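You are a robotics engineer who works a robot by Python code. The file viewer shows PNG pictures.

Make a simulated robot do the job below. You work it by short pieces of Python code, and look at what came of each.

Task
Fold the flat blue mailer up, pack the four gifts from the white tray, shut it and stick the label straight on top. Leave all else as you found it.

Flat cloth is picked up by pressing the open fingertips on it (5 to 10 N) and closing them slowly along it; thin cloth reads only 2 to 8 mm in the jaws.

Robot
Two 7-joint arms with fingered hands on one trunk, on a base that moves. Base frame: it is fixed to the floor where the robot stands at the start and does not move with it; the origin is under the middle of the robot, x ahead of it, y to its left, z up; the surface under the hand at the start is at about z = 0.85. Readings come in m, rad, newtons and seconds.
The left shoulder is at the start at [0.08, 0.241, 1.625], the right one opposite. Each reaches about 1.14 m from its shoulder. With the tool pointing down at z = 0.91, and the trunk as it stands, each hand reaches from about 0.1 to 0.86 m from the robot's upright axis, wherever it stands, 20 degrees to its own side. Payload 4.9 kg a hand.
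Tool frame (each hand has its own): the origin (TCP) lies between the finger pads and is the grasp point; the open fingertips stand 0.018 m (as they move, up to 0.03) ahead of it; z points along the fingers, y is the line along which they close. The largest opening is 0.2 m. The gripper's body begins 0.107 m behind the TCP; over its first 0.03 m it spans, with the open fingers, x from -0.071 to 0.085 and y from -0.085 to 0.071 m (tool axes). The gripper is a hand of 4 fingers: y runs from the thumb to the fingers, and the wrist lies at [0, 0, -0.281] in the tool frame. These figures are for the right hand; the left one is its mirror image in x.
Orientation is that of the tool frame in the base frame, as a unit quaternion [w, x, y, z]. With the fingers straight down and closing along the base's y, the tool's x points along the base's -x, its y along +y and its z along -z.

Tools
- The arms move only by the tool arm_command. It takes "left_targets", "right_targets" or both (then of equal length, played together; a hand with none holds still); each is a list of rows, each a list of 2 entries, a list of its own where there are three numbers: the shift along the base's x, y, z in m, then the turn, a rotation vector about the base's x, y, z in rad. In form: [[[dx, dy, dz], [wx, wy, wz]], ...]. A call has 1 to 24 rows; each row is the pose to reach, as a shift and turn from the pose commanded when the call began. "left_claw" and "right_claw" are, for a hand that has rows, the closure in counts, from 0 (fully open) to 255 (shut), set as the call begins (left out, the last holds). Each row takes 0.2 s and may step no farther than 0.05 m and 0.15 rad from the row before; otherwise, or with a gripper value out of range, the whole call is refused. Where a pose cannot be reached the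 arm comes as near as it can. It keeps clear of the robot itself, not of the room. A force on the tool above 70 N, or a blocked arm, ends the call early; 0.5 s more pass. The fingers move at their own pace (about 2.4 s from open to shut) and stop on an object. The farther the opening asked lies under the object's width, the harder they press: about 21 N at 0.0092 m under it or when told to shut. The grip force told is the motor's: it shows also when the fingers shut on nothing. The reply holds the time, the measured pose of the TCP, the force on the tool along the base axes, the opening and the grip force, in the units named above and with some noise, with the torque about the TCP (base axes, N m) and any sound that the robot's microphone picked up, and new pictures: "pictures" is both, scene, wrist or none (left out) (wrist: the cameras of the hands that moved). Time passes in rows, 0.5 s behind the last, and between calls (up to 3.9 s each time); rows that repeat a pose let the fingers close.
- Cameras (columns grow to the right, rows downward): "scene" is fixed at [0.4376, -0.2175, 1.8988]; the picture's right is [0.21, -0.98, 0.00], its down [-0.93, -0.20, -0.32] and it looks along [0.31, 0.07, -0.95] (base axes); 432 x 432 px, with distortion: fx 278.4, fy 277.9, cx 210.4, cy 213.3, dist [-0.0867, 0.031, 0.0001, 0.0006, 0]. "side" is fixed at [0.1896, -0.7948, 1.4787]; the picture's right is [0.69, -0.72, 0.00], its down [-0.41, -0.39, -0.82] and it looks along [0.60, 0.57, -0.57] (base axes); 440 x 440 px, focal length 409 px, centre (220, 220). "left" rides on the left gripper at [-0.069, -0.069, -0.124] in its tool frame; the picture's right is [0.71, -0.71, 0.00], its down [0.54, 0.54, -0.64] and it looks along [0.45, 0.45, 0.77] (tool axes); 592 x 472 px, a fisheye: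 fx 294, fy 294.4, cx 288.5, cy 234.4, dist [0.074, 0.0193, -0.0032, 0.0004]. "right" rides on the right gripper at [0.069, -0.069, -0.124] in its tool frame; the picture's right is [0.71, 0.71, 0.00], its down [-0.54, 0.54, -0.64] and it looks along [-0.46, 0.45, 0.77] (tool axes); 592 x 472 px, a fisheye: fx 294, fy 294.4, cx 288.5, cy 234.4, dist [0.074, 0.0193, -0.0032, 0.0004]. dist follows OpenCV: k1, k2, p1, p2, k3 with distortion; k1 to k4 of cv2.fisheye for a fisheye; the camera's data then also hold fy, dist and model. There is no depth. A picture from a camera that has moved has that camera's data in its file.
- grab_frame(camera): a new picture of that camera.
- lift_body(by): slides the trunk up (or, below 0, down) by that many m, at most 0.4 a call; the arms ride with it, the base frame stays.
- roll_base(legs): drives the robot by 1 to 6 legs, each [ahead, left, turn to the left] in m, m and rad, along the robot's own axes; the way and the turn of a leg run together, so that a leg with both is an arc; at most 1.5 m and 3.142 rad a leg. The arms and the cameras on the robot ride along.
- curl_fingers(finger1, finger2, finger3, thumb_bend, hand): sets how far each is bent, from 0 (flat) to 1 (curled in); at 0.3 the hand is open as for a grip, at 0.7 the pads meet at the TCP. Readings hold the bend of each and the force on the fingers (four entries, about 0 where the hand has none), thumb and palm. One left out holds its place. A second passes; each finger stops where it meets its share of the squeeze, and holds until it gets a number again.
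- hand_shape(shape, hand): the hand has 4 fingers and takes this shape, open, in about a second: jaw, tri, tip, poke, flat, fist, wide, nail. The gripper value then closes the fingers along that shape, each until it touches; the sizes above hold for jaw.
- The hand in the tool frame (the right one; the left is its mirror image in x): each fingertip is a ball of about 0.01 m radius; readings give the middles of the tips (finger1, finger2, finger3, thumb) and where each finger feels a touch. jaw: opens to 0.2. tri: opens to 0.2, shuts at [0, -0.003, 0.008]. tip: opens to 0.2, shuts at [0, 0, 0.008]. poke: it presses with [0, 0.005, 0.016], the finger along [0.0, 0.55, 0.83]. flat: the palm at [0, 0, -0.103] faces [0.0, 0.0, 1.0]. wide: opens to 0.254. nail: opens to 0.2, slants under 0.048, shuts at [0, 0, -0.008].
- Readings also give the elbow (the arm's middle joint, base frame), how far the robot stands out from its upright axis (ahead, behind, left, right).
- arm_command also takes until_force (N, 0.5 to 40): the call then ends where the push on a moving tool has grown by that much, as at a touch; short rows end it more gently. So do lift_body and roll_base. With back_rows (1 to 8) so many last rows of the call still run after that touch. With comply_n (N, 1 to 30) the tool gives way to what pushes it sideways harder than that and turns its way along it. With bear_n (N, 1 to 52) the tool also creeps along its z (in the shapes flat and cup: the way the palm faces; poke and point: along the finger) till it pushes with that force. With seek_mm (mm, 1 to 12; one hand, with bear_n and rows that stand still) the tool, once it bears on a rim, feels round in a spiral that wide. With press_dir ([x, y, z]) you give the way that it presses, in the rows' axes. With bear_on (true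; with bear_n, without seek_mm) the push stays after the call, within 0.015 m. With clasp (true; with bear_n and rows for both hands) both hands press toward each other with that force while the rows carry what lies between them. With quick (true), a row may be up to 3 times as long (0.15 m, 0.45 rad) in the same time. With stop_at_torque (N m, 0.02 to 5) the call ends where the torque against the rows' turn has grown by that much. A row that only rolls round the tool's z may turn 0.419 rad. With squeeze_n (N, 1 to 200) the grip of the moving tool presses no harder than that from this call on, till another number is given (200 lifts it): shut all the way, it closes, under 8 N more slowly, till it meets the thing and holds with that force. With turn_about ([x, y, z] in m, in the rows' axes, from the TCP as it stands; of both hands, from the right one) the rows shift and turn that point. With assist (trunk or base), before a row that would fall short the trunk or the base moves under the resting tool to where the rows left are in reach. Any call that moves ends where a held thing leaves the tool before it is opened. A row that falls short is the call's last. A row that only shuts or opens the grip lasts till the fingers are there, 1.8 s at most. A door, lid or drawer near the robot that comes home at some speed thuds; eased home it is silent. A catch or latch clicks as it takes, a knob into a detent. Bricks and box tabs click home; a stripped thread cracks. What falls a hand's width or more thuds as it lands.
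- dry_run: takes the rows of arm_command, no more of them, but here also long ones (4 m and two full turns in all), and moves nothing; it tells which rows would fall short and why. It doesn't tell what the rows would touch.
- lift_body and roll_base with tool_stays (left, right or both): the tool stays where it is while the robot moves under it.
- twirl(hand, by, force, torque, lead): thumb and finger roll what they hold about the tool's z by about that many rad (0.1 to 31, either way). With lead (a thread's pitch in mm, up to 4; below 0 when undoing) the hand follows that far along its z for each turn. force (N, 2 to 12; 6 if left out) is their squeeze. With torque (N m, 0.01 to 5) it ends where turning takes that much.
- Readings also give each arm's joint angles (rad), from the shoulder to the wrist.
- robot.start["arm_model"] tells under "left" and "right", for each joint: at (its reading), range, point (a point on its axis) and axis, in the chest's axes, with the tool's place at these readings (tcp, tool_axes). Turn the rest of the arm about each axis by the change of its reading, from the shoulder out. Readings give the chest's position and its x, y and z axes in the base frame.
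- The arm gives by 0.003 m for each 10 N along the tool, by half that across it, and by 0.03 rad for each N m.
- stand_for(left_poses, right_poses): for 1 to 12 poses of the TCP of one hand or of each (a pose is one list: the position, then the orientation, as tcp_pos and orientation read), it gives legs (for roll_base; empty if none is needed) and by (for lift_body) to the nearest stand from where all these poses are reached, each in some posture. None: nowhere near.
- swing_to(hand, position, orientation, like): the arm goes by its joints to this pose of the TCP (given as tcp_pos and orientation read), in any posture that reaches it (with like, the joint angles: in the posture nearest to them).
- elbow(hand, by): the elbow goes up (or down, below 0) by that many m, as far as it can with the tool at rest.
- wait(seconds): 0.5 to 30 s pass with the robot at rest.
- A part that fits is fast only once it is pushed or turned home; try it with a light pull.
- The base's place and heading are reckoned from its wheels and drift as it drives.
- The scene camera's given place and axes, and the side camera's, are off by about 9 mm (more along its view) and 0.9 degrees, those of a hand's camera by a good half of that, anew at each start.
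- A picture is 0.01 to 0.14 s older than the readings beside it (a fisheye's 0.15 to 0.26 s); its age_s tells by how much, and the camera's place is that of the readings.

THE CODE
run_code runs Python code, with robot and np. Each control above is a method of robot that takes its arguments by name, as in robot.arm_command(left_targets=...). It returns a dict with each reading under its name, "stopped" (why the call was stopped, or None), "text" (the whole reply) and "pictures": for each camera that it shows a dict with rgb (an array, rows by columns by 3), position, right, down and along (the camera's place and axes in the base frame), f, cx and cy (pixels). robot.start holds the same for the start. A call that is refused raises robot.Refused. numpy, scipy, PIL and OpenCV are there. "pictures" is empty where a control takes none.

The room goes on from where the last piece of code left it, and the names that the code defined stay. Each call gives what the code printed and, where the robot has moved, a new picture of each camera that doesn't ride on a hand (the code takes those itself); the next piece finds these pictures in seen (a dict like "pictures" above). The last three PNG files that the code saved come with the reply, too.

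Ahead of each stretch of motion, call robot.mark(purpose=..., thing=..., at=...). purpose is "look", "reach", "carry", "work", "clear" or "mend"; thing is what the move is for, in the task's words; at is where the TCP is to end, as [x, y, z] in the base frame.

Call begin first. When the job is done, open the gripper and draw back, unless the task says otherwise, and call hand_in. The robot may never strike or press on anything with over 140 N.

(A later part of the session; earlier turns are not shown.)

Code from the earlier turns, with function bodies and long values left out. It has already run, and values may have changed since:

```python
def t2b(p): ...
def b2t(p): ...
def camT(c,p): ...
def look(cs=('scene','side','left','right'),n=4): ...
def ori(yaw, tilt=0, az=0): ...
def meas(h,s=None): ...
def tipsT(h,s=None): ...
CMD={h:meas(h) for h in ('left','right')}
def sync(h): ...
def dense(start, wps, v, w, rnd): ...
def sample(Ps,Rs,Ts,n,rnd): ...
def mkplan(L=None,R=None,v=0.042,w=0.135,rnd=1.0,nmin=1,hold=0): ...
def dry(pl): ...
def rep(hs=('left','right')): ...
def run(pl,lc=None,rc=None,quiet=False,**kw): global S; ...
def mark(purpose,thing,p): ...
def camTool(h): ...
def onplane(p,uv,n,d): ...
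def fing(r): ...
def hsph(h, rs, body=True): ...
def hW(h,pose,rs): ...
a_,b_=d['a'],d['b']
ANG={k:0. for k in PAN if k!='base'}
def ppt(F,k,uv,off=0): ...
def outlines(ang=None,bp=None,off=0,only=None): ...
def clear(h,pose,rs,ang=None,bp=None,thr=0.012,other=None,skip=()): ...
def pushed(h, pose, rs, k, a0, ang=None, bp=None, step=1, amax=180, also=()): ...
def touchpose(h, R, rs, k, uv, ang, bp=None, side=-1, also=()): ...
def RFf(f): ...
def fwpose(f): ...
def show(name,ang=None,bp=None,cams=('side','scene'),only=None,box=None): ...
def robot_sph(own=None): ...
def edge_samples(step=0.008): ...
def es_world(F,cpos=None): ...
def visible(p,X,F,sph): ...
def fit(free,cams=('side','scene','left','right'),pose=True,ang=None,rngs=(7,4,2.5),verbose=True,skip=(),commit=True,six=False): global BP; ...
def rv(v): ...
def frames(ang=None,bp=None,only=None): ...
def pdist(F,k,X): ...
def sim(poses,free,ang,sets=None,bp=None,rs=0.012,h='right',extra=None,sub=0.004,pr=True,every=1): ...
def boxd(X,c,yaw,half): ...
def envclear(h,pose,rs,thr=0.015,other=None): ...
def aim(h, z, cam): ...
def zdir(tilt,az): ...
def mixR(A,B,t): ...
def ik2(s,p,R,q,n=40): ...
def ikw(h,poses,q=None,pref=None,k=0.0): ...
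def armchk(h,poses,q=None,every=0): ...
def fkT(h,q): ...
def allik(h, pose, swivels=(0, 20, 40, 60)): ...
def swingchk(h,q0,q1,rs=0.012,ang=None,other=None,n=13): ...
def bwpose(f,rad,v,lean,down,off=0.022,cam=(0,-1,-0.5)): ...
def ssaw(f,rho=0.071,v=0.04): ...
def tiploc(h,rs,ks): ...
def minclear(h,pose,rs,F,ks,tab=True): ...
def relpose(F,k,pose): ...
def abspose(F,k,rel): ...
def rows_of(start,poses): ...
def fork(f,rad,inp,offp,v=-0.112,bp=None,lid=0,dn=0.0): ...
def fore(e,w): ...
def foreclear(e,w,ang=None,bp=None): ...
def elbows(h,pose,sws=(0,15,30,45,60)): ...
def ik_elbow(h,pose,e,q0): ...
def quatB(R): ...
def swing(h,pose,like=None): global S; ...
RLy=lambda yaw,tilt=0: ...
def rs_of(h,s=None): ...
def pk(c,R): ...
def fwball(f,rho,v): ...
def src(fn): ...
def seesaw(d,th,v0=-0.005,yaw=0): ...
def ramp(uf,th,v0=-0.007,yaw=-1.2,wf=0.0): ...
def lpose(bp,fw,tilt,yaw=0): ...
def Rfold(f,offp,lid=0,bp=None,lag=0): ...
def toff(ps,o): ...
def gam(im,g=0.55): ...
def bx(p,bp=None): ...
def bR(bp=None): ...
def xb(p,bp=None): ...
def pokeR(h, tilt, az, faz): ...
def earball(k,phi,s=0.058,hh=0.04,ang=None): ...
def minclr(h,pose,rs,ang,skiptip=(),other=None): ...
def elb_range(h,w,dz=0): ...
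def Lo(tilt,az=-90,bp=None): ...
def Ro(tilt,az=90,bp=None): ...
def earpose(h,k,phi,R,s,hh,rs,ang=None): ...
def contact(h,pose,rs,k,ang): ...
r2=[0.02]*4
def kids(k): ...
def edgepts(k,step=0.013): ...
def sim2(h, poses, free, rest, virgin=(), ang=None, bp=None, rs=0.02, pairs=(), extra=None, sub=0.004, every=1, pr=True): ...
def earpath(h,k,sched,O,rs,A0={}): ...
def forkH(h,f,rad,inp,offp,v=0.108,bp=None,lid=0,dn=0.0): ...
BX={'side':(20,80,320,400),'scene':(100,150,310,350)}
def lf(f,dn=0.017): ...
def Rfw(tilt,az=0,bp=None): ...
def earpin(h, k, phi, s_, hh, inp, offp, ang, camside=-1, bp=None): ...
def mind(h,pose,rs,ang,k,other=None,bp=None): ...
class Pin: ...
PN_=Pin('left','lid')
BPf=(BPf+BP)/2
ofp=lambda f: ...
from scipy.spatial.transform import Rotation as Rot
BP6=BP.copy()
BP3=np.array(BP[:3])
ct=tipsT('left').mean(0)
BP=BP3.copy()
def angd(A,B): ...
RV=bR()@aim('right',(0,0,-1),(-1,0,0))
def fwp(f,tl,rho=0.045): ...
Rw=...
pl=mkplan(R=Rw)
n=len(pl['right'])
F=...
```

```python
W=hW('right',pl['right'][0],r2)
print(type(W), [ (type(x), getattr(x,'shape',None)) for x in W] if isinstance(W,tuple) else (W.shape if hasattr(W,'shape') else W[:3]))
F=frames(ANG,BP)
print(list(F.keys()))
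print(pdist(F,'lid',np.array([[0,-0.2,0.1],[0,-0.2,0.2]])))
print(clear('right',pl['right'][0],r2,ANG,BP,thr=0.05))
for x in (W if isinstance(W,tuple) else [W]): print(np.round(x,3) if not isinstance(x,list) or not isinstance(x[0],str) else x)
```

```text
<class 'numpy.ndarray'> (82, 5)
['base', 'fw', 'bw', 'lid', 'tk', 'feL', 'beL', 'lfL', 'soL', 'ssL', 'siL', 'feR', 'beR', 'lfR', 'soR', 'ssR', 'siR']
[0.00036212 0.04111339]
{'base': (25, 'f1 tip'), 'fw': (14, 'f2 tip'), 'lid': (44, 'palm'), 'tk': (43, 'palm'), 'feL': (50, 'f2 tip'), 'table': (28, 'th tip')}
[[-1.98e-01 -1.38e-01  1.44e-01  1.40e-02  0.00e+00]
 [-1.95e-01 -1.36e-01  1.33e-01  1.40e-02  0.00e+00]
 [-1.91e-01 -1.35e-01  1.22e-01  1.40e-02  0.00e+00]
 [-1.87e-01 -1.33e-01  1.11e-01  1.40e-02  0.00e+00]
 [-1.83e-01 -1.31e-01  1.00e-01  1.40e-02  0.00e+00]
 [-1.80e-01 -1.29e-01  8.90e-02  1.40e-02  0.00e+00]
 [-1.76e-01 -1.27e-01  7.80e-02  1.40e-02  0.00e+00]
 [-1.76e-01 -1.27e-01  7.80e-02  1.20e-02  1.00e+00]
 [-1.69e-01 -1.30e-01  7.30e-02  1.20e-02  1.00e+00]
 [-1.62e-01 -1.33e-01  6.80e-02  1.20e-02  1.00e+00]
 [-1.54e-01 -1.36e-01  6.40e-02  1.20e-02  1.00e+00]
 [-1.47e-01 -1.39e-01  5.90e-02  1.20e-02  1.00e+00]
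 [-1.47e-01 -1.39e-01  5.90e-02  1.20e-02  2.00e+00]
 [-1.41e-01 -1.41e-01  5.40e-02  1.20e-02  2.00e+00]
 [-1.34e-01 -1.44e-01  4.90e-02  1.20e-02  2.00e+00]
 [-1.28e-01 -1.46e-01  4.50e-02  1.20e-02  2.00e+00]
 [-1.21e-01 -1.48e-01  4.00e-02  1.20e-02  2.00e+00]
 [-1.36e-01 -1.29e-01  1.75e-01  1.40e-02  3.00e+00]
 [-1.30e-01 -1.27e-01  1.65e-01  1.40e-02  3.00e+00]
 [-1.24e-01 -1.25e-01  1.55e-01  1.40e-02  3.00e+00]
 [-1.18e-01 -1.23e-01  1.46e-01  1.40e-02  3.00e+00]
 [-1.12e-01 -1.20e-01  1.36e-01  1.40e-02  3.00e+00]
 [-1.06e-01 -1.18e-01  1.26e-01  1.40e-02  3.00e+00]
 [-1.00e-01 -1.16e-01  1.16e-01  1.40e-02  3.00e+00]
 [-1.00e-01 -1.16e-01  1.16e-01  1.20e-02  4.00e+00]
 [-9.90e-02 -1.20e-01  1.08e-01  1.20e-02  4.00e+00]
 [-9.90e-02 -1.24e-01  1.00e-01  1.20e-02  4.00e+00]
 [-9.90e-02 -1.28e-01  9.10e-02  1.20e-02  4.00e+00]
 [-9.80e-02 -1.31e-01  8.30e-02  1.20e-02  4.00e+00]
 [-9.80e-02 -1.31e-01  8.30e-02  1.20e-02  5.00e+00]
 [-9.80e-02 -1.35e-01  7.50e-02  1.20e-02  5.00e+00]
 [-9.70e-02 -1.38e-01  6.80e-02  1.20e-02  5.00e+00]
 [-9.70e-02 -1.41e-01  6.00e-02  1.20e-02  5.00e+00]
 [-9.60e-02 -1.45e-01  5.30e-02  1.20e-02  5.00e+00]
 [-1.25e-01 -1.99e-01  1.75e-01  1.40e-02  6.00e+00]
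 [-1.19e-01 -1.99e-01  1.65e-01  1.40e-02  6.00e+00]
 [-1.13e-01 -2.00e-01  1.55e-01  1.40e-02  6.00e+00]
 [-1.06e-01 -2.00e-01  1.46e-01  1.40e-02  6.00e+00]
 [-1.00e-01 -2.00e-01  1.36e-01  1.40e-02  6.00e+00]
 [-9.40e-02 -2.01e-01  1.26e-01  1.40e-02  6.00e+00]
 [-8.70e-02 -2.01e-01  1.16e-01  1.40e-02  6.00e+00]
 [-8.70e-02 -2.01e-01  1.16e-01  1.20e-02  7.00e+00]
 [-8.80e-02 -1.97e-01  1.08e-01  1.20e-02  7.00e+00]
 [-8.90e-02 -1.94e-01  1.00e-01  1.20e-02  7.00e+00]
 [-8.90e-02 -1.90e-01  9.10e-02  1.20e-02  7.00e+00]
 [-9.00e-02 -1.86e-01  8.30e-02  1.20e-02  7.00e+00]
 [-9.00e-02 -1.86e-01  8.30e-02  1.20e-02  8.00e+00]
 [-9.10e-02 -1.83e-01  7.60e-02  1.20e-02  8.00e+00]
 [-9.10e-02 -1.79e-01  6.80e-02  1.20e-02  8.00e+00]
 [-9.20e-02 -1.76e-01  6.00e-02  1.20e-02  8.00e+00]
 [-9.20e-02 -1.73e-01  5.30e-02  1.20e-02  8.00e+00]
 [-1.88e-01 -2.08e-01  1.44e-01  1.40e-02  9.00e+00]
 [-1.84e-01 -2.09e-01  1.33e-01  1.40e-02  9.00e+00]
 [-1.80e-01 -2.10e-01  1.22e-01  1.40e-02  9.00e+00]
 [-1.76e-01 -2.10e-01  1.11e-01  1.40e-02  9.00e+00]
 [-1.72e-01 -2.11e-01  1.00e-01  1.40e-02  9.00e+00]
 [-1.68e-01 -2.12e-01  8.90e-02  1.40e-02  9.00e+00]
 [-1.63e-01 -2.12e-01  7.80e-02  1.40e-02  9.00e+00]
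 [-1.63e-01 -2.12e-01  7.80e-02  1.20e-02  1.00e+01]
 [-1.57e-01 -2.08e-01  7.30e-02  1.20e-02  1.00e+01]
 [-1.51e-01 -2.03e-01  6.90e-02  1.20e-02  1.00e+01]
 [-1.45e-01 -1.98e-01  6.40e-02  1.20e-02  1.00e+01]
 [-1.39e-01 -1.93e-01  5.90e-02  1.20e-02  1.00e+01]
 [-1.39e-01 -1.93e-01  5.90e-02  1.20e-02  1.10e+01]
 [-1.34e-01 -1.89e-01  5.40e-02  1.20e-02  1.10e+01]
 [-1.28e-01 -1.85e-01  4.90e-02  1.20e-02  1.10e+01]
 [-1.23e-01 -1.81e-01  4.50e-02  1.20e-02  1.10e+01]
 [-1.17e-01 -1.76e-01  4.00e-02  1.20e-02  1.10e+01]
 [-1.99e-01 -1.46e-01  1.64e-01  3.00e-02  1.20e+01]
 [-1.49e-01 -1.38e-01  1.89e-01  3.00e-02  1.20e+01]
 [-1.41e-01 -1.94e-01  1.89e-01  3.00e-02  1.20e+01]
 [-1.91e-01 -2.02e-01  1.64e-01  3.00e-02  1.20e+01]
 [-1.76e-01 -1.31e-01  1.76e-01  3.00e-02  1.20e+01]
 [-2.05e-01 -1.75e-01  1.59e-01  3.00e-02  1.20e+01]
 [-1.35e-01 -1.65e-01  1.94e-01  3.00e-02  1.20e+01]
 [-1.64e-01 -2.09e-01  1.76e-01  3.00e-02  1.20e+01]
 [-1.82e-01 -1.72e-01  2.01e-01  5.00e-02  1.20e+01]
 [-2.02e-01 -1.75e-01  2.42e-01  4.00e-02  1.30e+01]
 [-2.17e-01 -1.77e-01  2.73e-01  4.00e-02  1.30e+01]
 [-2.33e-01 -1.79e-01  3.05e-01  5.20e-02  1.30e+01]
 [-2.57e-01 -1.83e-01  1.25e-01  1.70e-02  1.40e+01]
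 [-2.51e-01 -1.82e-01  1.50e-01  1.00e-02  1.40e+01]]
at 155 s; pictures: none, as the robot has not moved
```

```python
import io,contextlib
def ack(h,poses,q=None):
    buf=io.StringIO()
    with contextlib.redirect_stdout(buf): o=armchk(h,poses,q) if q is not None else armchk(h,poses)
    Q=np.array([x[0] for x in o])
    print(buf.getvalue().strip(),'| q4max',Q[:,3].max().round(2),'q6',Q[:,5].min().round(2),Q[:,5].max().round(2))
    return Q[-1]
def lidp(f,bp=None,lid=0,o=None): return PN_.lid(f,ofp(f) if o is None else o,lid=lid,bp=BP if bp is None else bp)
Rp=pl['right']; n=len(Rp)
# left: settle onto the arc at 116 while the right hand eases off, then on to 128 as it leaves
c0=CMD['left']
fs=np.concatenate([np.linspace(113.5,118,8),np.linspace(119.5,128,n-8)])
Lp=[]
for i,f in enumerate(fs):
    ps=lidp(f,o=ofp(f)+ (4*(1-min(1,(i+1)/8))))
    t=min(1,(i+1)/5)
    e=(c0[0]-lidp(113)[0])*(1-t)
    Lp.append((ps[0]+e,mixR(c0[1],ps[1],t)))
pl2={'left':Lp,'right':Rp}
for i in range(n):
    a=dict(ANG); a['fw']=[130,112,94,80][min(i,3)]; a['feL']=a['feR']=-8; a['bw']=fs[i]+2; a['lid']=0
    print(i,round(fs[i]),Lp[i][0].round(3),clear('right',Rp[i],r2,a,BP,thr=0.025,other=hW('left',Lp[i],rs_of('left'))))
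ack('left',Lp); dry(pl2)
```

```text
0 114 [-0.02  -0.09   0.109] {'fw': (2, 'f2 tip'), 'other': (35, 'f2 prox', 'f1 tip')}
1 114 [-0.019 -0.091  0.108] {'fw': (-1, 'f3 tip')}
2 115 [-0.018 -0.091  0.107] {'fw': (-2, 'f3 tip')}
3 115 [-0.017 -0.091  0.106] {'fw': (-7, 'f3 mid')}
4 116 [-0.016 -0.091  0.105] {'fw': (7, 'f2 mid')}
5 117 [-0.017 -0.091  0.105] {'fw': (19, 'f2 mid')}
6 117 [-0.018 -0.091  0.104] {'fw': (24, 'f2 tip')}
7 118 [-0.019 -0.092  0.104] {'fw': (24, 'f3 tip')}
8 120 [-0.022 -0.092  0.102] {'fw': (23, 'f2 tip'), 'feR': (23, 'f3 tip')}
9 121 [-0.025 -0.092  0.1  ] {'fw': (23, 'f2 tip'), 'feR': (19, 'f3 tip')}
10 123 [-0.028 -0.093  0.099] {'feR': (17, 'f2 tip')}
11 125 [-0.031 -0.093  0.097] {'feR': (20, 'f2 tip')}
12 126 [-0.033 -0.094  0.095] {}
13 128 [-0.036 -0.094  0.093] {}
left forearm-trunk 0.462 ik err 0.0001 last q [ 1.32  0.61 -2.03  1.83  1.68 -0.7  -1.26] elbow [-0.39  0.44  0.23] max|v| 0.44 min elbow w 0.22 | q4max 1.83 q6 -0.75 -0.7
14 rows: every row is in reach
left fingertips at the last pose, as now bent (base frame): [[0.617, -0.068, 0.939], [0.626, -0.072, 0.953], [0.638, -0.074, 0.941], [0.628, -0.067, 0.93]]
right fingertips at the last pose, as now bent (base frame): [[0.414, -0.421, 0.95], [0.442, -0.428, 0.949], [0.433, -0.459, 0.949], [0.406, -0.448, 0.95]]
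at 155 s; pictures: scene, side
```

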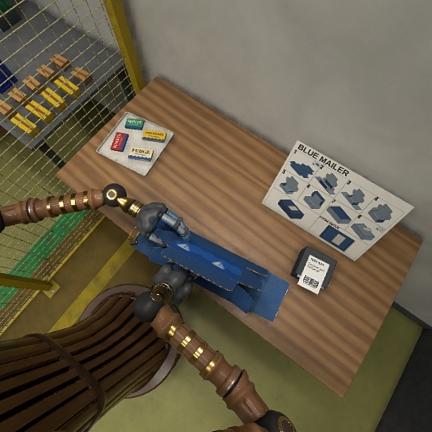

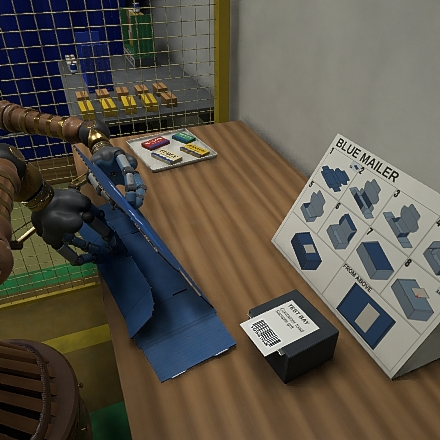

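```python
mark('work','blue mailer: back wall',Lp[-1][0])
run(pl2)
V=look()
ANG.update(fw=80,bw=128,feL=-8,feR=-8,lid=0)
fit(['fw','bw','lid','feL','feR'],rngs=(10,7,4,2.5))
show('a.png',ANG,BP,['scene','side'],box=BX)
```

```text
L p [-0.0361 -0.0945  0.0935] z [ 0.14 -0.95 -0.29] F [-0.4 -1.   3.7] w 0.0072 g 20.1 ff [23.2, 15.1, 23.1, 0.0, 31.2, 0.0] q [1.34, 0.6, -2.05, 1.84, 1.69, -0.71, -1.28]
R p [-0.0686 -0.5233  0.1107] z [ 0.01  0.   -1.  ] F [ 0.1 -0.  -0.1] w 0.0206 g 0.0 ff [0.1, 0.0, 0.1, 0.1, 0.0, 0.1] q [1.42, 1.66, -2.17, 2.06, 1.35, -1.0, -0.26]
t 158.5 stopped: None ["left joints allow a turn about the tool's z of: [1.745, -5.061]", "right joints allow a turn about the tool's z of: [3.84, -2.793]"]
BP [-0.0363 -0.207   5.1803] {'fw': (85.1, 74), 'bw': (126.5, 78), 'lid': (4.5, 35), 'feL': (-5.9, 30), 'feR': (-72.4, 41)} n [92, 324, 357, 109] med 0.71
at 159 s; pictures: scene, side, a.png
```

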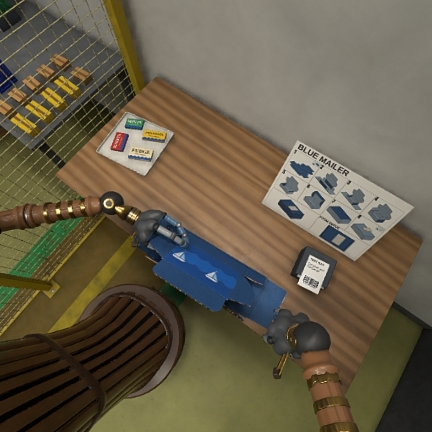

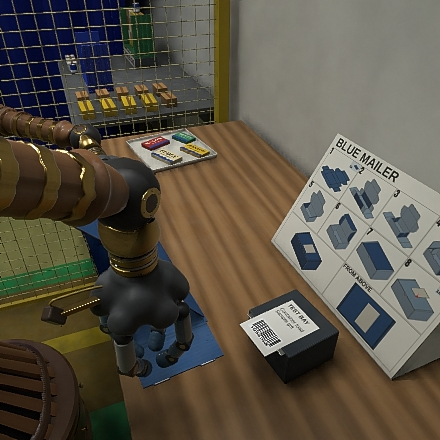

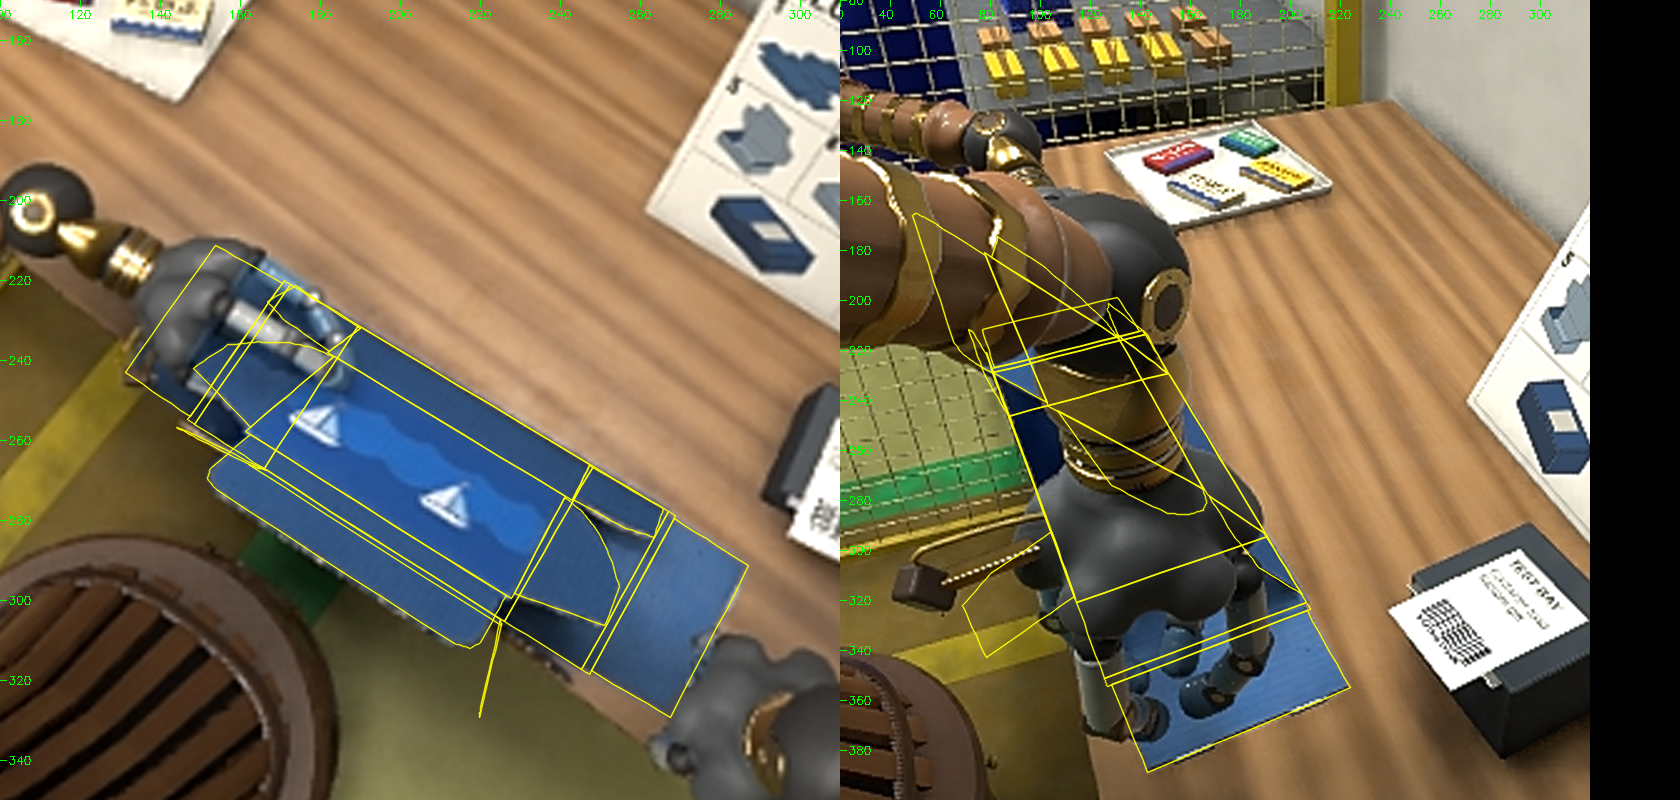

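```python
ANG.update(feL=-6,feR=-6,fw=80)
fit(['fw','bw','lid'],rngs=(7,4,2.5))
show('a.png',ANG,BP,['left','right'])
print(BP)
```

```text
BP [-0.0363 -0.2069  5.2025] {'fw': (85.3, 85), 'bw': (126.5, 78), 'lid': (4.5, 35)} n [88, 345, 354, 131] med 0.78
[-0.0363471  -0.20686289  5.20245225]
at 159 s; pictures: a.png
```

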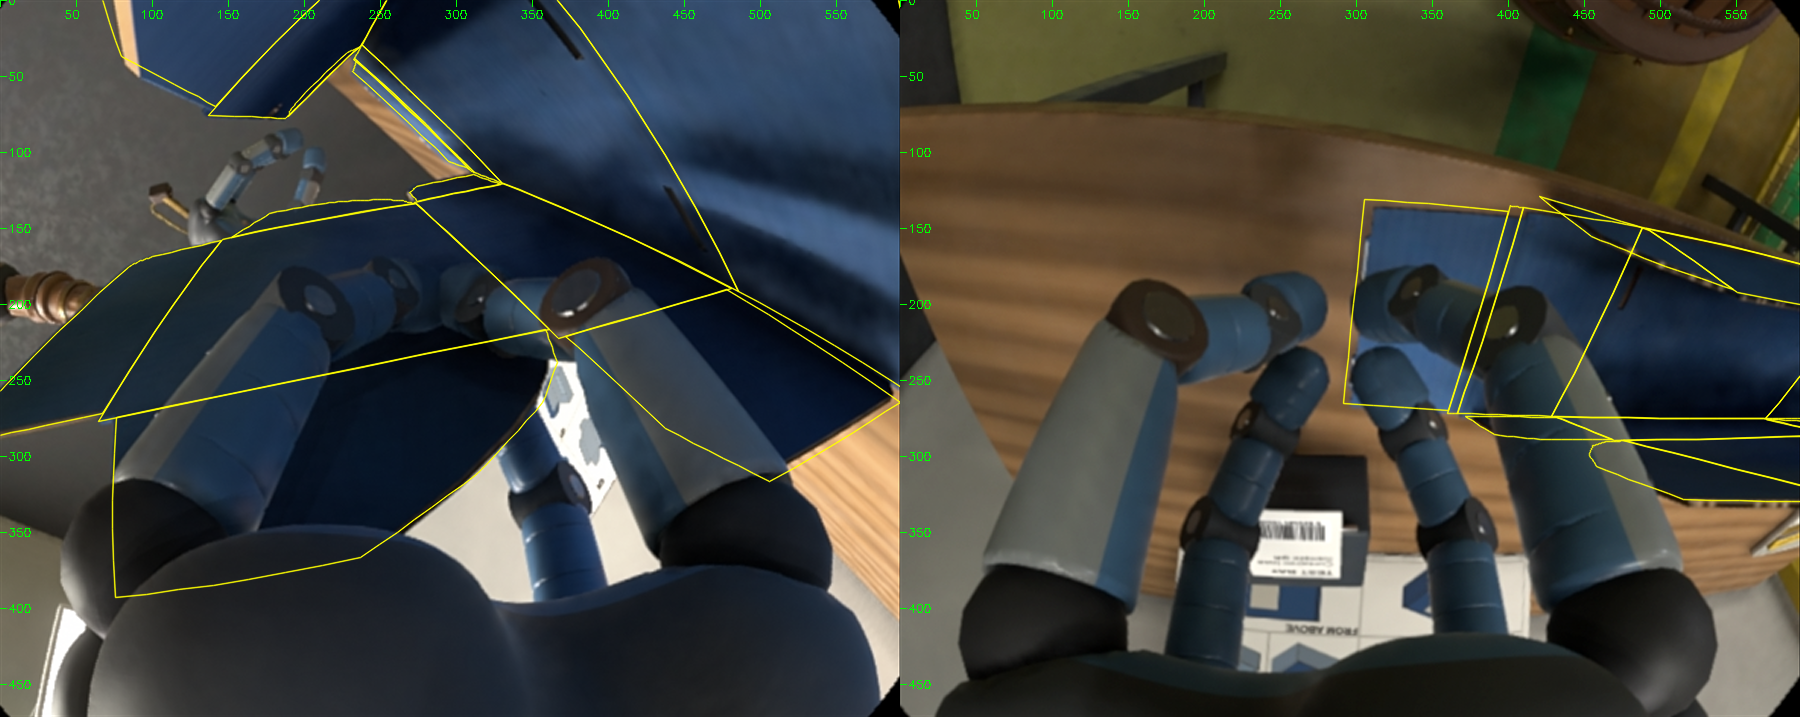

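```python
c0=CMD['left']
for f in (126.5,128):
    ps=lidp(f); print(f,ps[0].round(4),c0[0].round(4),np.degrees(Rot.from_matrix(ps[1]@c0[1].T).as_rotvec()).round(1))
rsL=rs_of('left'); print(rsL)
for f in (130,135,140,143,146,149):
    ps=lidp(f); a=dict(ANG); a['bw']=f; a['lid']=0
    if f>137: a['beL']=a['beR']=-(f-137)*1.8
    print(f,ps[0].round(4),clear('left',ps,rsL,a,BP,thr=0.03,skip=('lid',)))
for f in (110,100,88):
    ps=lidp(f); a=dict(ANG); a['bw']=f; a['lid']=0
    print(f,ps[0].round(4),clear('left',ps,rsL,a,BP,thr=0.03,skip=('lid',)))
```

```text
126.5 [-0.0353 -0.0951  0.0944] [-0.0358 -0.094   0.0926] [-0.6  1.4 -3.2]
128 [-0.0377 -0.0953  0.0926] [-0.0358 -0.094   0.0926] [-0.  -0.  -3.7]
[np.float64(0.009113725912051559), np.float64(0.015076471735787522), np.float64(0.012431009613060397), np.float64(0.009102197536858888)]
130 [-0.0407 -0.0955  0.09  ] {'bw': (10, 'th tip'), 'beL': (11, 'th prox'), 'lfL': (-2, 'th tip')}
135 [-0.0479 -0.0961  0.0833] {'bw': (10, 'th tip'), 'feL': (23, 'f1 prox'), 'beL': (9, 'th prox'), 'lfL': (-3, 'th tip')}
140 [-0.0545 -0.0967  0.0759] {'fw': (27, 'f1 prox'), 'bw': (9, 'th tip'), 'feL': (15, 'f1 prox'), 'beL': (9, 'th prox'), 'lfL': (-3, 'th tip'), 'soL': (27, 'th prox'), 'siL': (22, 'cam'), 'table': (26, 'cam')}
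143 [-0.0582 -0.097   0.0712] {'fw': (25, 'f1 mid'), 'bw': (9, 'th tip'), 'feL': (11, 'f1 prox'), 'beL': (11, 'th tip'), 'lfL': (-3, 'th tip'), 'soL': (24, 'th prox'), 'siL': (18, 'cam'), 'table': (21, 'cam')}
146 [-0.0616 -0.0973  0.0663] {'fw': (23, 'f1 mid'), 'bw': (9, 'th tip'), 'feL': (8, 'f1 prox'), 'beL': (11, 'th tip'), 'lfL': (-4, 'th tip'), 'soL': (21, 'th prox'), 'siL': (14, 'cam'), 'table': (17, 'cam')}
149 [-0.0648 -0.0976  0.0613] {'base': (29, 'th tip'), 'fw': (21, 'f1 mid'), 'bw': (9, 'th tip'), 'feL': (5, 'f1 prox'), 'beL': (11, 'th tip'), 'lfL': (-4, 'th tip'), 'soL': (18, 'th prox'), 'siL': (9, 'cam'), 'table': (12, 'cam')}
110 [-0.0067 -0.0926  0.1105] {'bw': (12, 'th tip'), 'beL': (14, 'th tip'), 'lfL': (0, 'th tip')}
100 [ 0.0125 -0.091   0.116 ] {'bw': (13, 'th tip'), 'beL': (15, 'th tip'), 'lfL': (0, 'th tip')}
88 [ 0.0364 -0.089   0.1183] {'bw': (13, 'th tip'), 'beL': (15, 'th tip'), 'lfL': (0, 'f3 tip')}
at 159 s; pictures: none, as the robot has not moved
```

```python
bpm=np.array([BP[0],BP[1],7.0])
fs=[131,134,137,139.5,141.5,143,144.5,145.5,145.5,145.5]
Lp=[]
for i,f in enumerate(fs):
    ps=lidp(f); R=lidp(f,bp=bpm)[1]
    t=min(1,(i+1)/3)
    e=(c0[0]-lidp(128)[0])*(1-t)
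    Lp.append((ps[0]+e,R))
mark('work','blue mailer: back wall',Lp[-1][0])
run({'left':Lp})
V=look()
ANG.update(bw=144,lid=2,beL=-12,beR=-12)
fit(['fw','bw','lid'],rngs=(7,4,2.5))
show('a.png',ANG,BP,['left','right'])
```

```text
L p [-0.0616 -0.0974  0.0695] z [ 0.13 -0.92 -0.37] F [1.3 0.6 8.7] w 0.0073 g 20.0 ff [23.1, 18.3, 29.4, 0.1, 32.4, 0.0] q [1.34, 0.65, -2.12, 1.88, 1.55, -0.66, -1.48]
t 160.6 stopped: None ["left joints allow a turn about the tool's z of: [1.571, -4.538]"]
BP [-0.0476 -0.2091  1.4132] {'fw': (84.6, 56), 'bw': (140.7, 79), 'lid': (10.1, 17)} n [95, 284, 311, 114] med 0.83
at 161 s; pictures: scene, side, a.png
```

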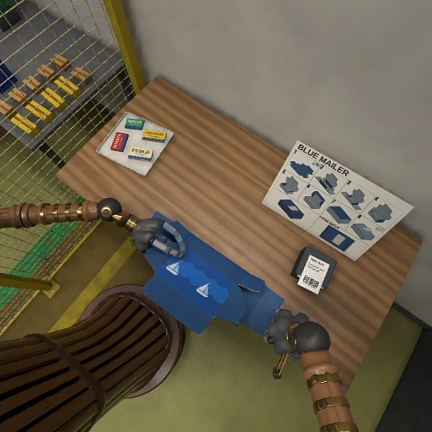

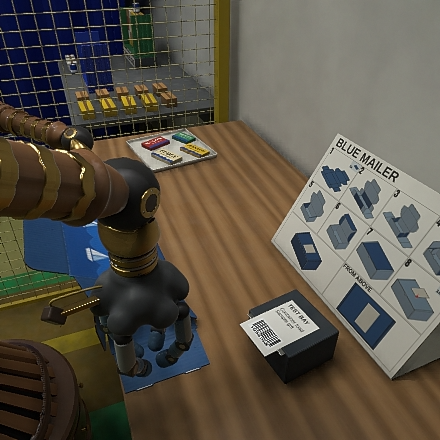

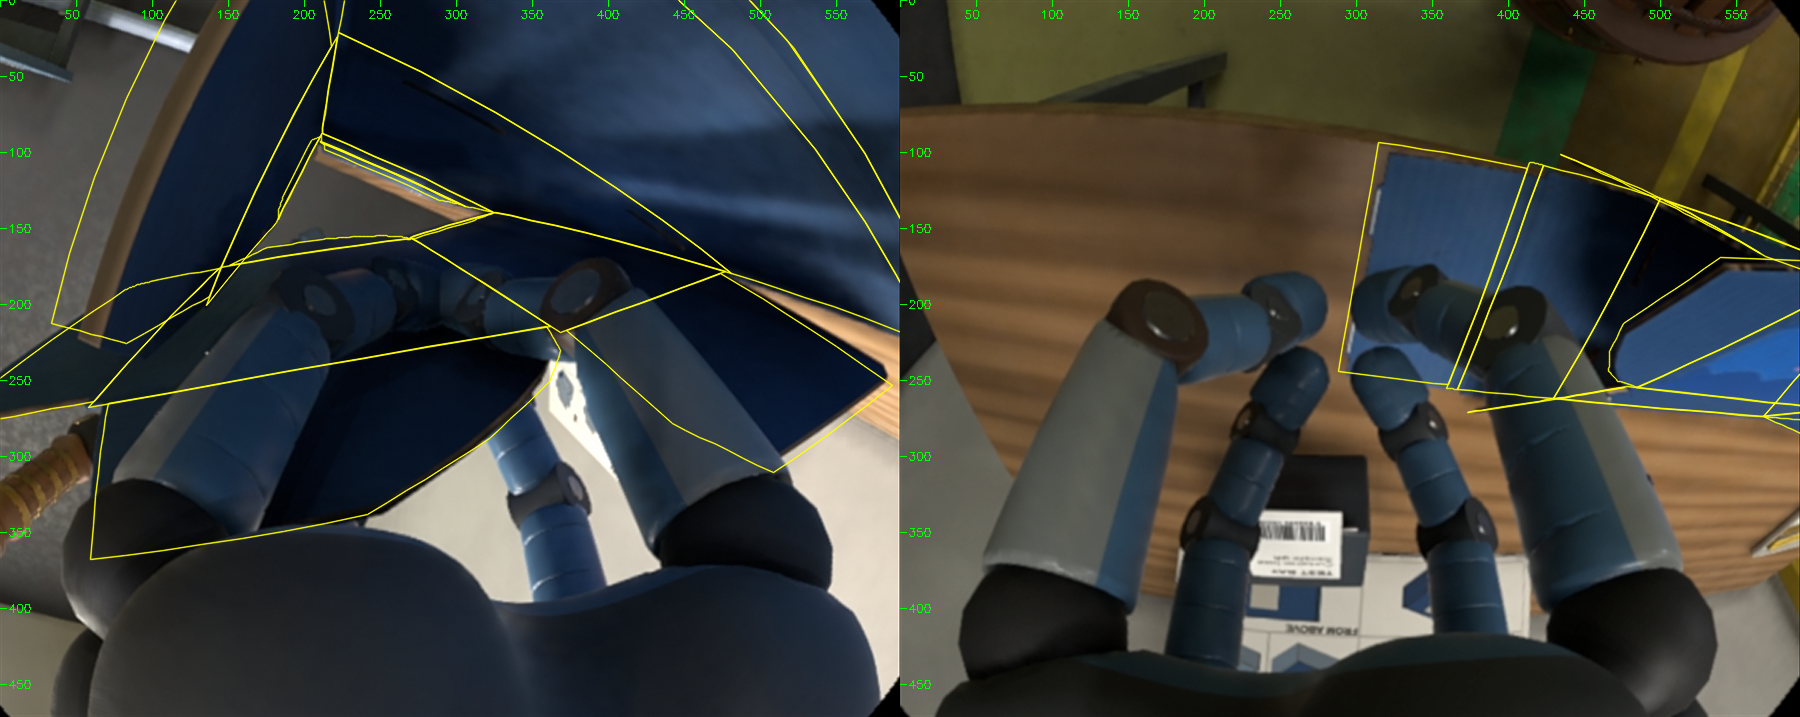

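```python
BPa=BP.copy(); c0=CMD['left']
print(lidp(141,lid=10)[0], c0[0], meas('left')[0])
fs=[145.5]*6+[143,138,131,123,115,107,100,94,90]
Lp=[]
for i,f in enumerate(fs):
    if f==145.5: Lp.append(c0); continue
    t=(145.5-f)/(145.5-90)
    bp_=np.array([BPa[0]+0.004*t,BPa[1],BPa[2]+3.5*t])
    ps=lidp(f,bp=bp_); R=lidp(f,bp=bpm)[1]
    e=(c0[0]-lidp(145.5,bp=BPa)[0])*max(0,1-3*t)
    Lp.append((ps[0]+e,R))
print(np.array([p[0] for p in Lp]).round(4))
ack('left',Lp)
mark('work','blue mailer: back wall',Lp[-1][0])
run({'left':Lp})
V=look()
ANG.update(bw=90,lid=0,beL=-6,beR=-6); BP=bp_.copy()
fit(['fw','bw','lid'],rngs=(10,7,4,2.5))
show('a.png',ANG,BP,['left','right'])
show('b.png',ANG,BP,['scene','side'],box=BX)
```

```text
[-0.06309486 -0.09809093  0.06907122] [-0.06103952 -0.09724298  0.06716808] [-0.06160033 -0.09737688  0.06950009]
[[-0.061  -0.0972  0.0672]
 [-0.061  -0.0972  0.0672]
 [-0.061  -0.0972  0.0672]
 [-0.061  -0.0972  0.0672]
 [-0.061  -0.0972  0.0672]
 [-0.061  -0.0972  0.0672]
 [-0.0588 -0.0973  0.0712]
 [-0.0539 -0.0975  0.0789]
 [-0.046  -0.0976  0.0887]
 [-0.0347 -0.0972  0.0985]
 [-0.0212 -0.0964  0.1065]
 [-0.0068 -0.0953  0.1125]
 [ 0.0064 -0.094   0.116 ]
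 [ 0.0179 -0.0928  0.1178]
 [ 0.0257 -0.0919  0.1182]]
left forearm-trunk 0.457 ik err 0.0002 last q [ 1.12  0.62 -1.81  1.69  1.88 -0.77 -0.71] elbow [-0.34  0.42  0.24] max|v| 0.45 min elbow w 0.23 | q4max 1.87 q6 -0.77 -0.67
Traceback (most recent call last):
  File "code140", line 15, in <module>
    run({'left':Lp})
    ~~~^^^^^^^^^^^^^
  File "code11", line 66, in run
    S=robot.arm_command(**args,**kw); LOG.append(S)
Refused: row 10 steps farther than a row can; nothing moved
at 161 s; pictures: scene, side
```

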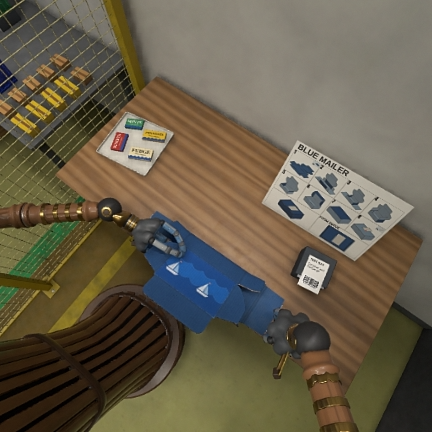

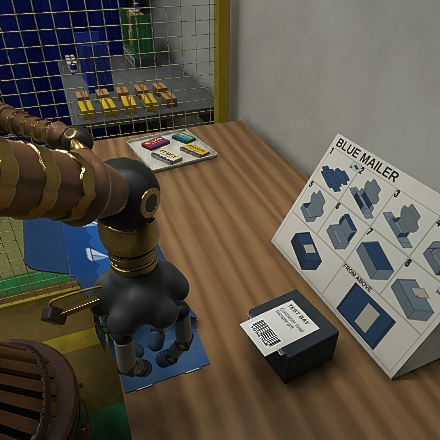

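```python
fs=[145.5]*5+[143,138,132,125,118,111,104,98,93,90]
Lp=[]
for i,f in enumerate(fs):
    if f==145.5: Lp.append(c0); continue
    t=(145.5-f)/(145.5-90)
    bp_=np.array([BPa[0]+0.004*t,BPa[1],BPa[2]+3.5*t])
    ps=lidp(f,bp=bp_); R=lidp(f,bp=bpm)[1]
    e=(c0[0]-lidp(145.5,bp=BPa)[0])*max(0,1-3*t)
    Lp.append((ps[0]+e,R))
print([round(angd(a[1],b[1]),1) for a,b in zip(Lp,Lp[1:])])
mark('work','blue mailer: back wall',Lp[-1][0])
run({'left':Lp})
V=look()
ANG.update(bw=90,lid=0,beL=-6,beR=-6); BP=bp_.copy()
fit(['fw','bw','lid'],rngs=(10,7,4,2.5))
show('a.png',ANG,BP,['left','right'])
show('b.png',ANG,BP,['scene','side'],box=BX)
```

```text
[np.float64(0.0), np.float64(0.0), np.float64(0.0), np.float64(0.0), np.float64(2.8), np.float64(5.5), np.float64(6.6), np.float64(7.7), np.float64(7.3), np.float64(7.3), np.float64(7.3), np.float64(6.2), np.float64(5.2), np.float64(3.1)]
L p [ 0.0251 -0.0948  0.1179] z [ 0.12 -0.96 -0.23] F [ 0.3 -0.4 -1.5] w 0.0081 g 20.2 ff [27.8, 13.3, 20.7, 0.0, 30.8, 0.0] q [1.14, 0.63, -1.83, 1.71, 1.87, -0.75, -0.7]
t 164.8 stopped: None ["left joints allow a turn about the tool's z of: [2.269, -4.363]"]
BP [-0.0491 -0.211   4.1681] {'fw': (83.7, 98), 'bw': (88.2, 81), 'lid': (3.5, 20)} n [166, 467, 213, 114] med 1.19
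at 165 s; pictures: scene, side, a.png, b.png
```

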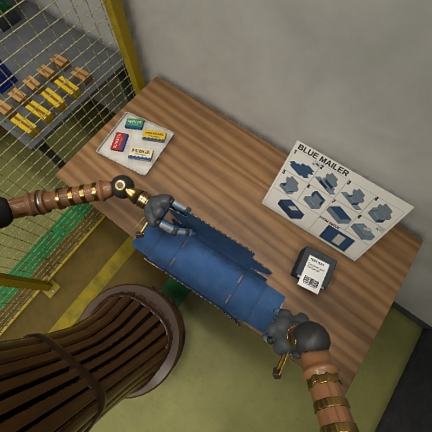

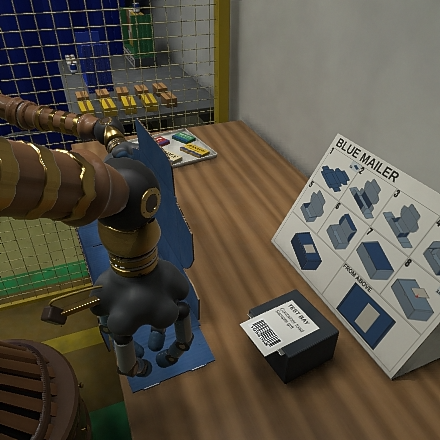

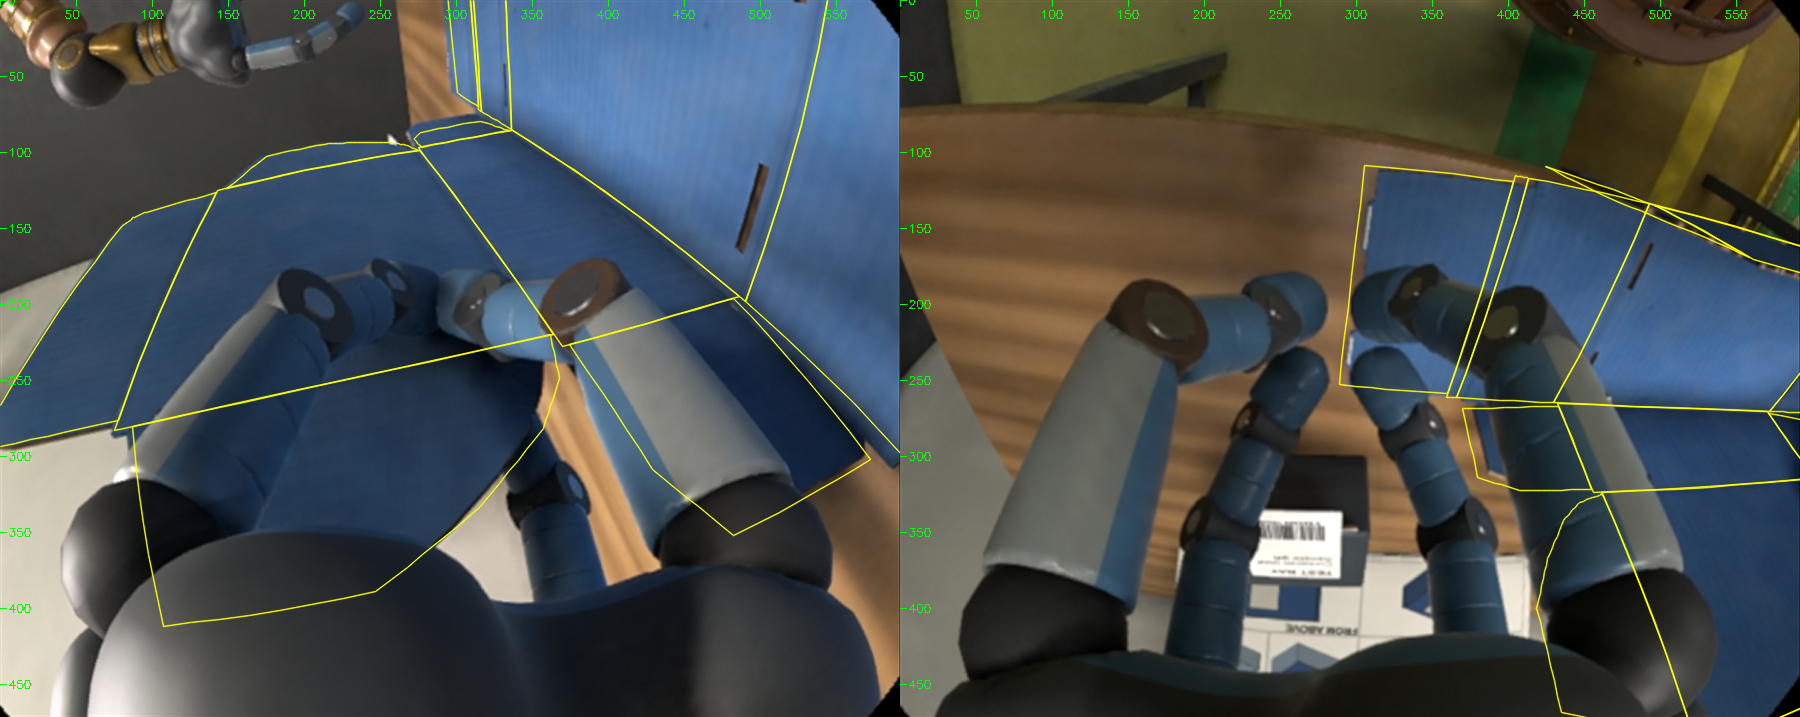

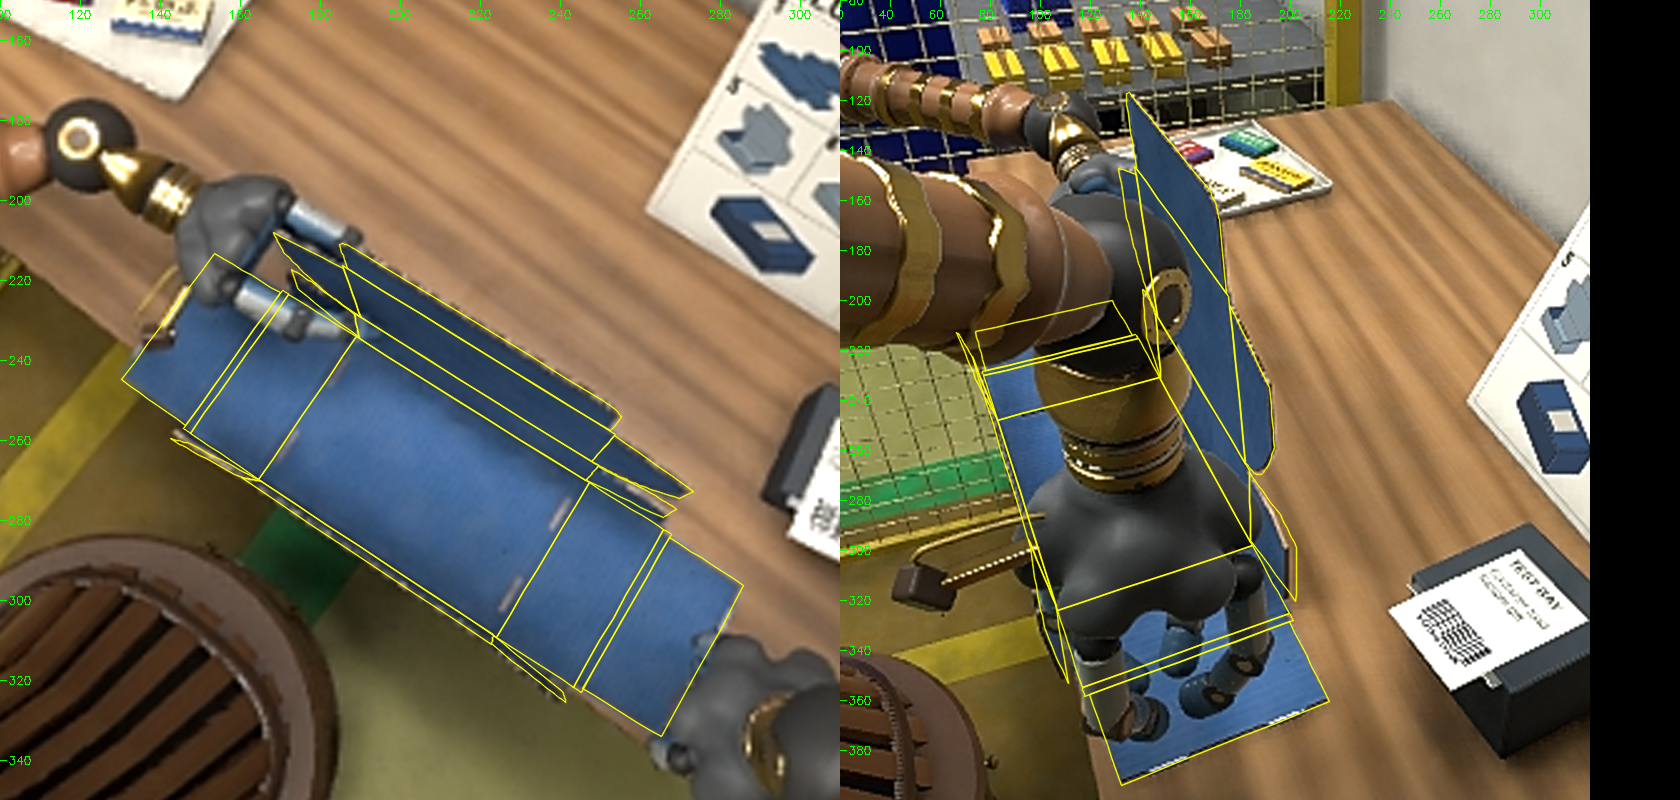

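```python
ANG.update(beL=-12,beR=-12,feL=-6,feR=-6)
fit(['fw','bw','lid','beL','beR'],rngs=(7,4,2.5),six=True,commit=False)
for r in (0.06,0.07,0.075,0.08):
    for u0 in (-0.006,0,):
        ps=(bx((u0,-0.06,0.024)),bR()@aim('right',(0,0,-1),(-1,0,0)))
        a=dict(ANG); a['bw']=88; a['lid']=0
        print(r,u0,clear('right',ps,[r]*4,a,BP,thr=0.03,skip=('base',)))
print(fing(0.07),fing(0.08))
```

```text
BP [-4.9300e-02 -2.1150e-01  3.9564e+00  3.7000e-03 -3.2560e-01 -3.3800e-02] {'fw': (83.2, 98), 'bw': (88.4, 81), 'lid': (2.6, 20), 'beL': (-1.7, 35), 'beR': (-1.6, 67)} n [175, 472, 218, 109] med 0.90
0.06 -0.006 {'fw': (12, 'th prox'), 'bw': (18, 'f2 prox'), 'lid': (19, 'f2 prox'), 'feR': (14, 'th prox'), 'beR': (20, 'f3 prox'), 'lfR': (19, 'f3 prox'), 'soR': (18, 'f3 tip'), 'table': (4, 'f1 tip')}
0.06 0 {'fw': (18, 'f1 prox'), 'bw': (12, 'f2 prox'), 'lid': (13, 'f2 prox'), 'feR': (19, 'th prox'), 'beR': (14, 'f3 prox'), 'lfR': (14, 'f3 prox'), 'soR': (18, 'f3 tip'), 'table': (4, 'f1 tip')}
0.07 -0.006 {'fw': (10, 'f1 prox'), 'bw': (17, 'f2 prox'), 'lid': (17, 'f2 prox'), 'feR': (12, 'th prox'), 'beR': (18, 'f3 prox'), 'lfR': (18, 'f3 prox'), 'soR': (12, 'f3 tip'), 'table': (4, 'f1 tip')}
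0.07 0 {'fw': (16, 'f1 prox'), 'bw': (11, 'f2 prox'), 'lid': (11, 'f2 prox'), 'feR': (18, 'th prox'), 'beR': (12, 'f3 prox'), 'lfR': (12, 'f3 prox'), 'soR': (12, 'f3 tip'), 'table': (4, 'f1 tip')}
0.075 -0.006 {'fw': (10, 'f1 prox'), 'bw': (16, 'f3 prox'), 'lid': (16, 'f3 prox'), 'feR': (11, 'th prox'), 'beR': (17, 'f3 prox'), 'lfR': (17, 'f3 prox'), 'soR': (9, 'f3 tip'), 'table': (4, 'f1 tip')}
0.075 0 {'fw': (16, 'f1 prox'), 'bw': (10, 'f3 prox'), 'lid': (10, 'f3 prox'), 'feR': (17, 'th prox'), 'beR': (11, 'f3 prox'), 'lfR': (11, 'f3 prox'), 'soR': (9, 'th tip'), 'table': (4, 'f1 tip')}
0.08 -0.006 {'fw': (7, 'f1 tip'), 'bw': (15, 'f2 prox'), 'lid': (16, 'f2 prox'), 'feR': (10, 'th tip'), 'beR': (16, 'f3 prox'), 'lfR': (16, 'f3 prox'), 'soR': (7, 'th tip'), 'table': (4, 'f1 tip')}
0.08 0 {'fw': (13, 'th tip'), 'bw': (9, 'f2 prox'), 'lid': (10, 'f2 prox'), 'feR': (15, 'th tip'), 'beR': (10, 'f3 prox'), 'lfR': (10, 'f3 prox'), 'soR': (7, 'th tip'), 'table': (4, 'f1 tip')}
[[ 0.05       -0.118     ]
 [ 0.08237255 -0.0535098 ]
 [ 0.07654902 -0.02086275]
 [ 0.07        0.008     ]] [[ 0.05       -0.118     ]
 [ 0.08452941 -0.05488235]
 [ 0.08341176 -0.02164706]
 [ 0.08        0.008     ]]
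at 165 s; pictures: none, as the robot has not moved
```

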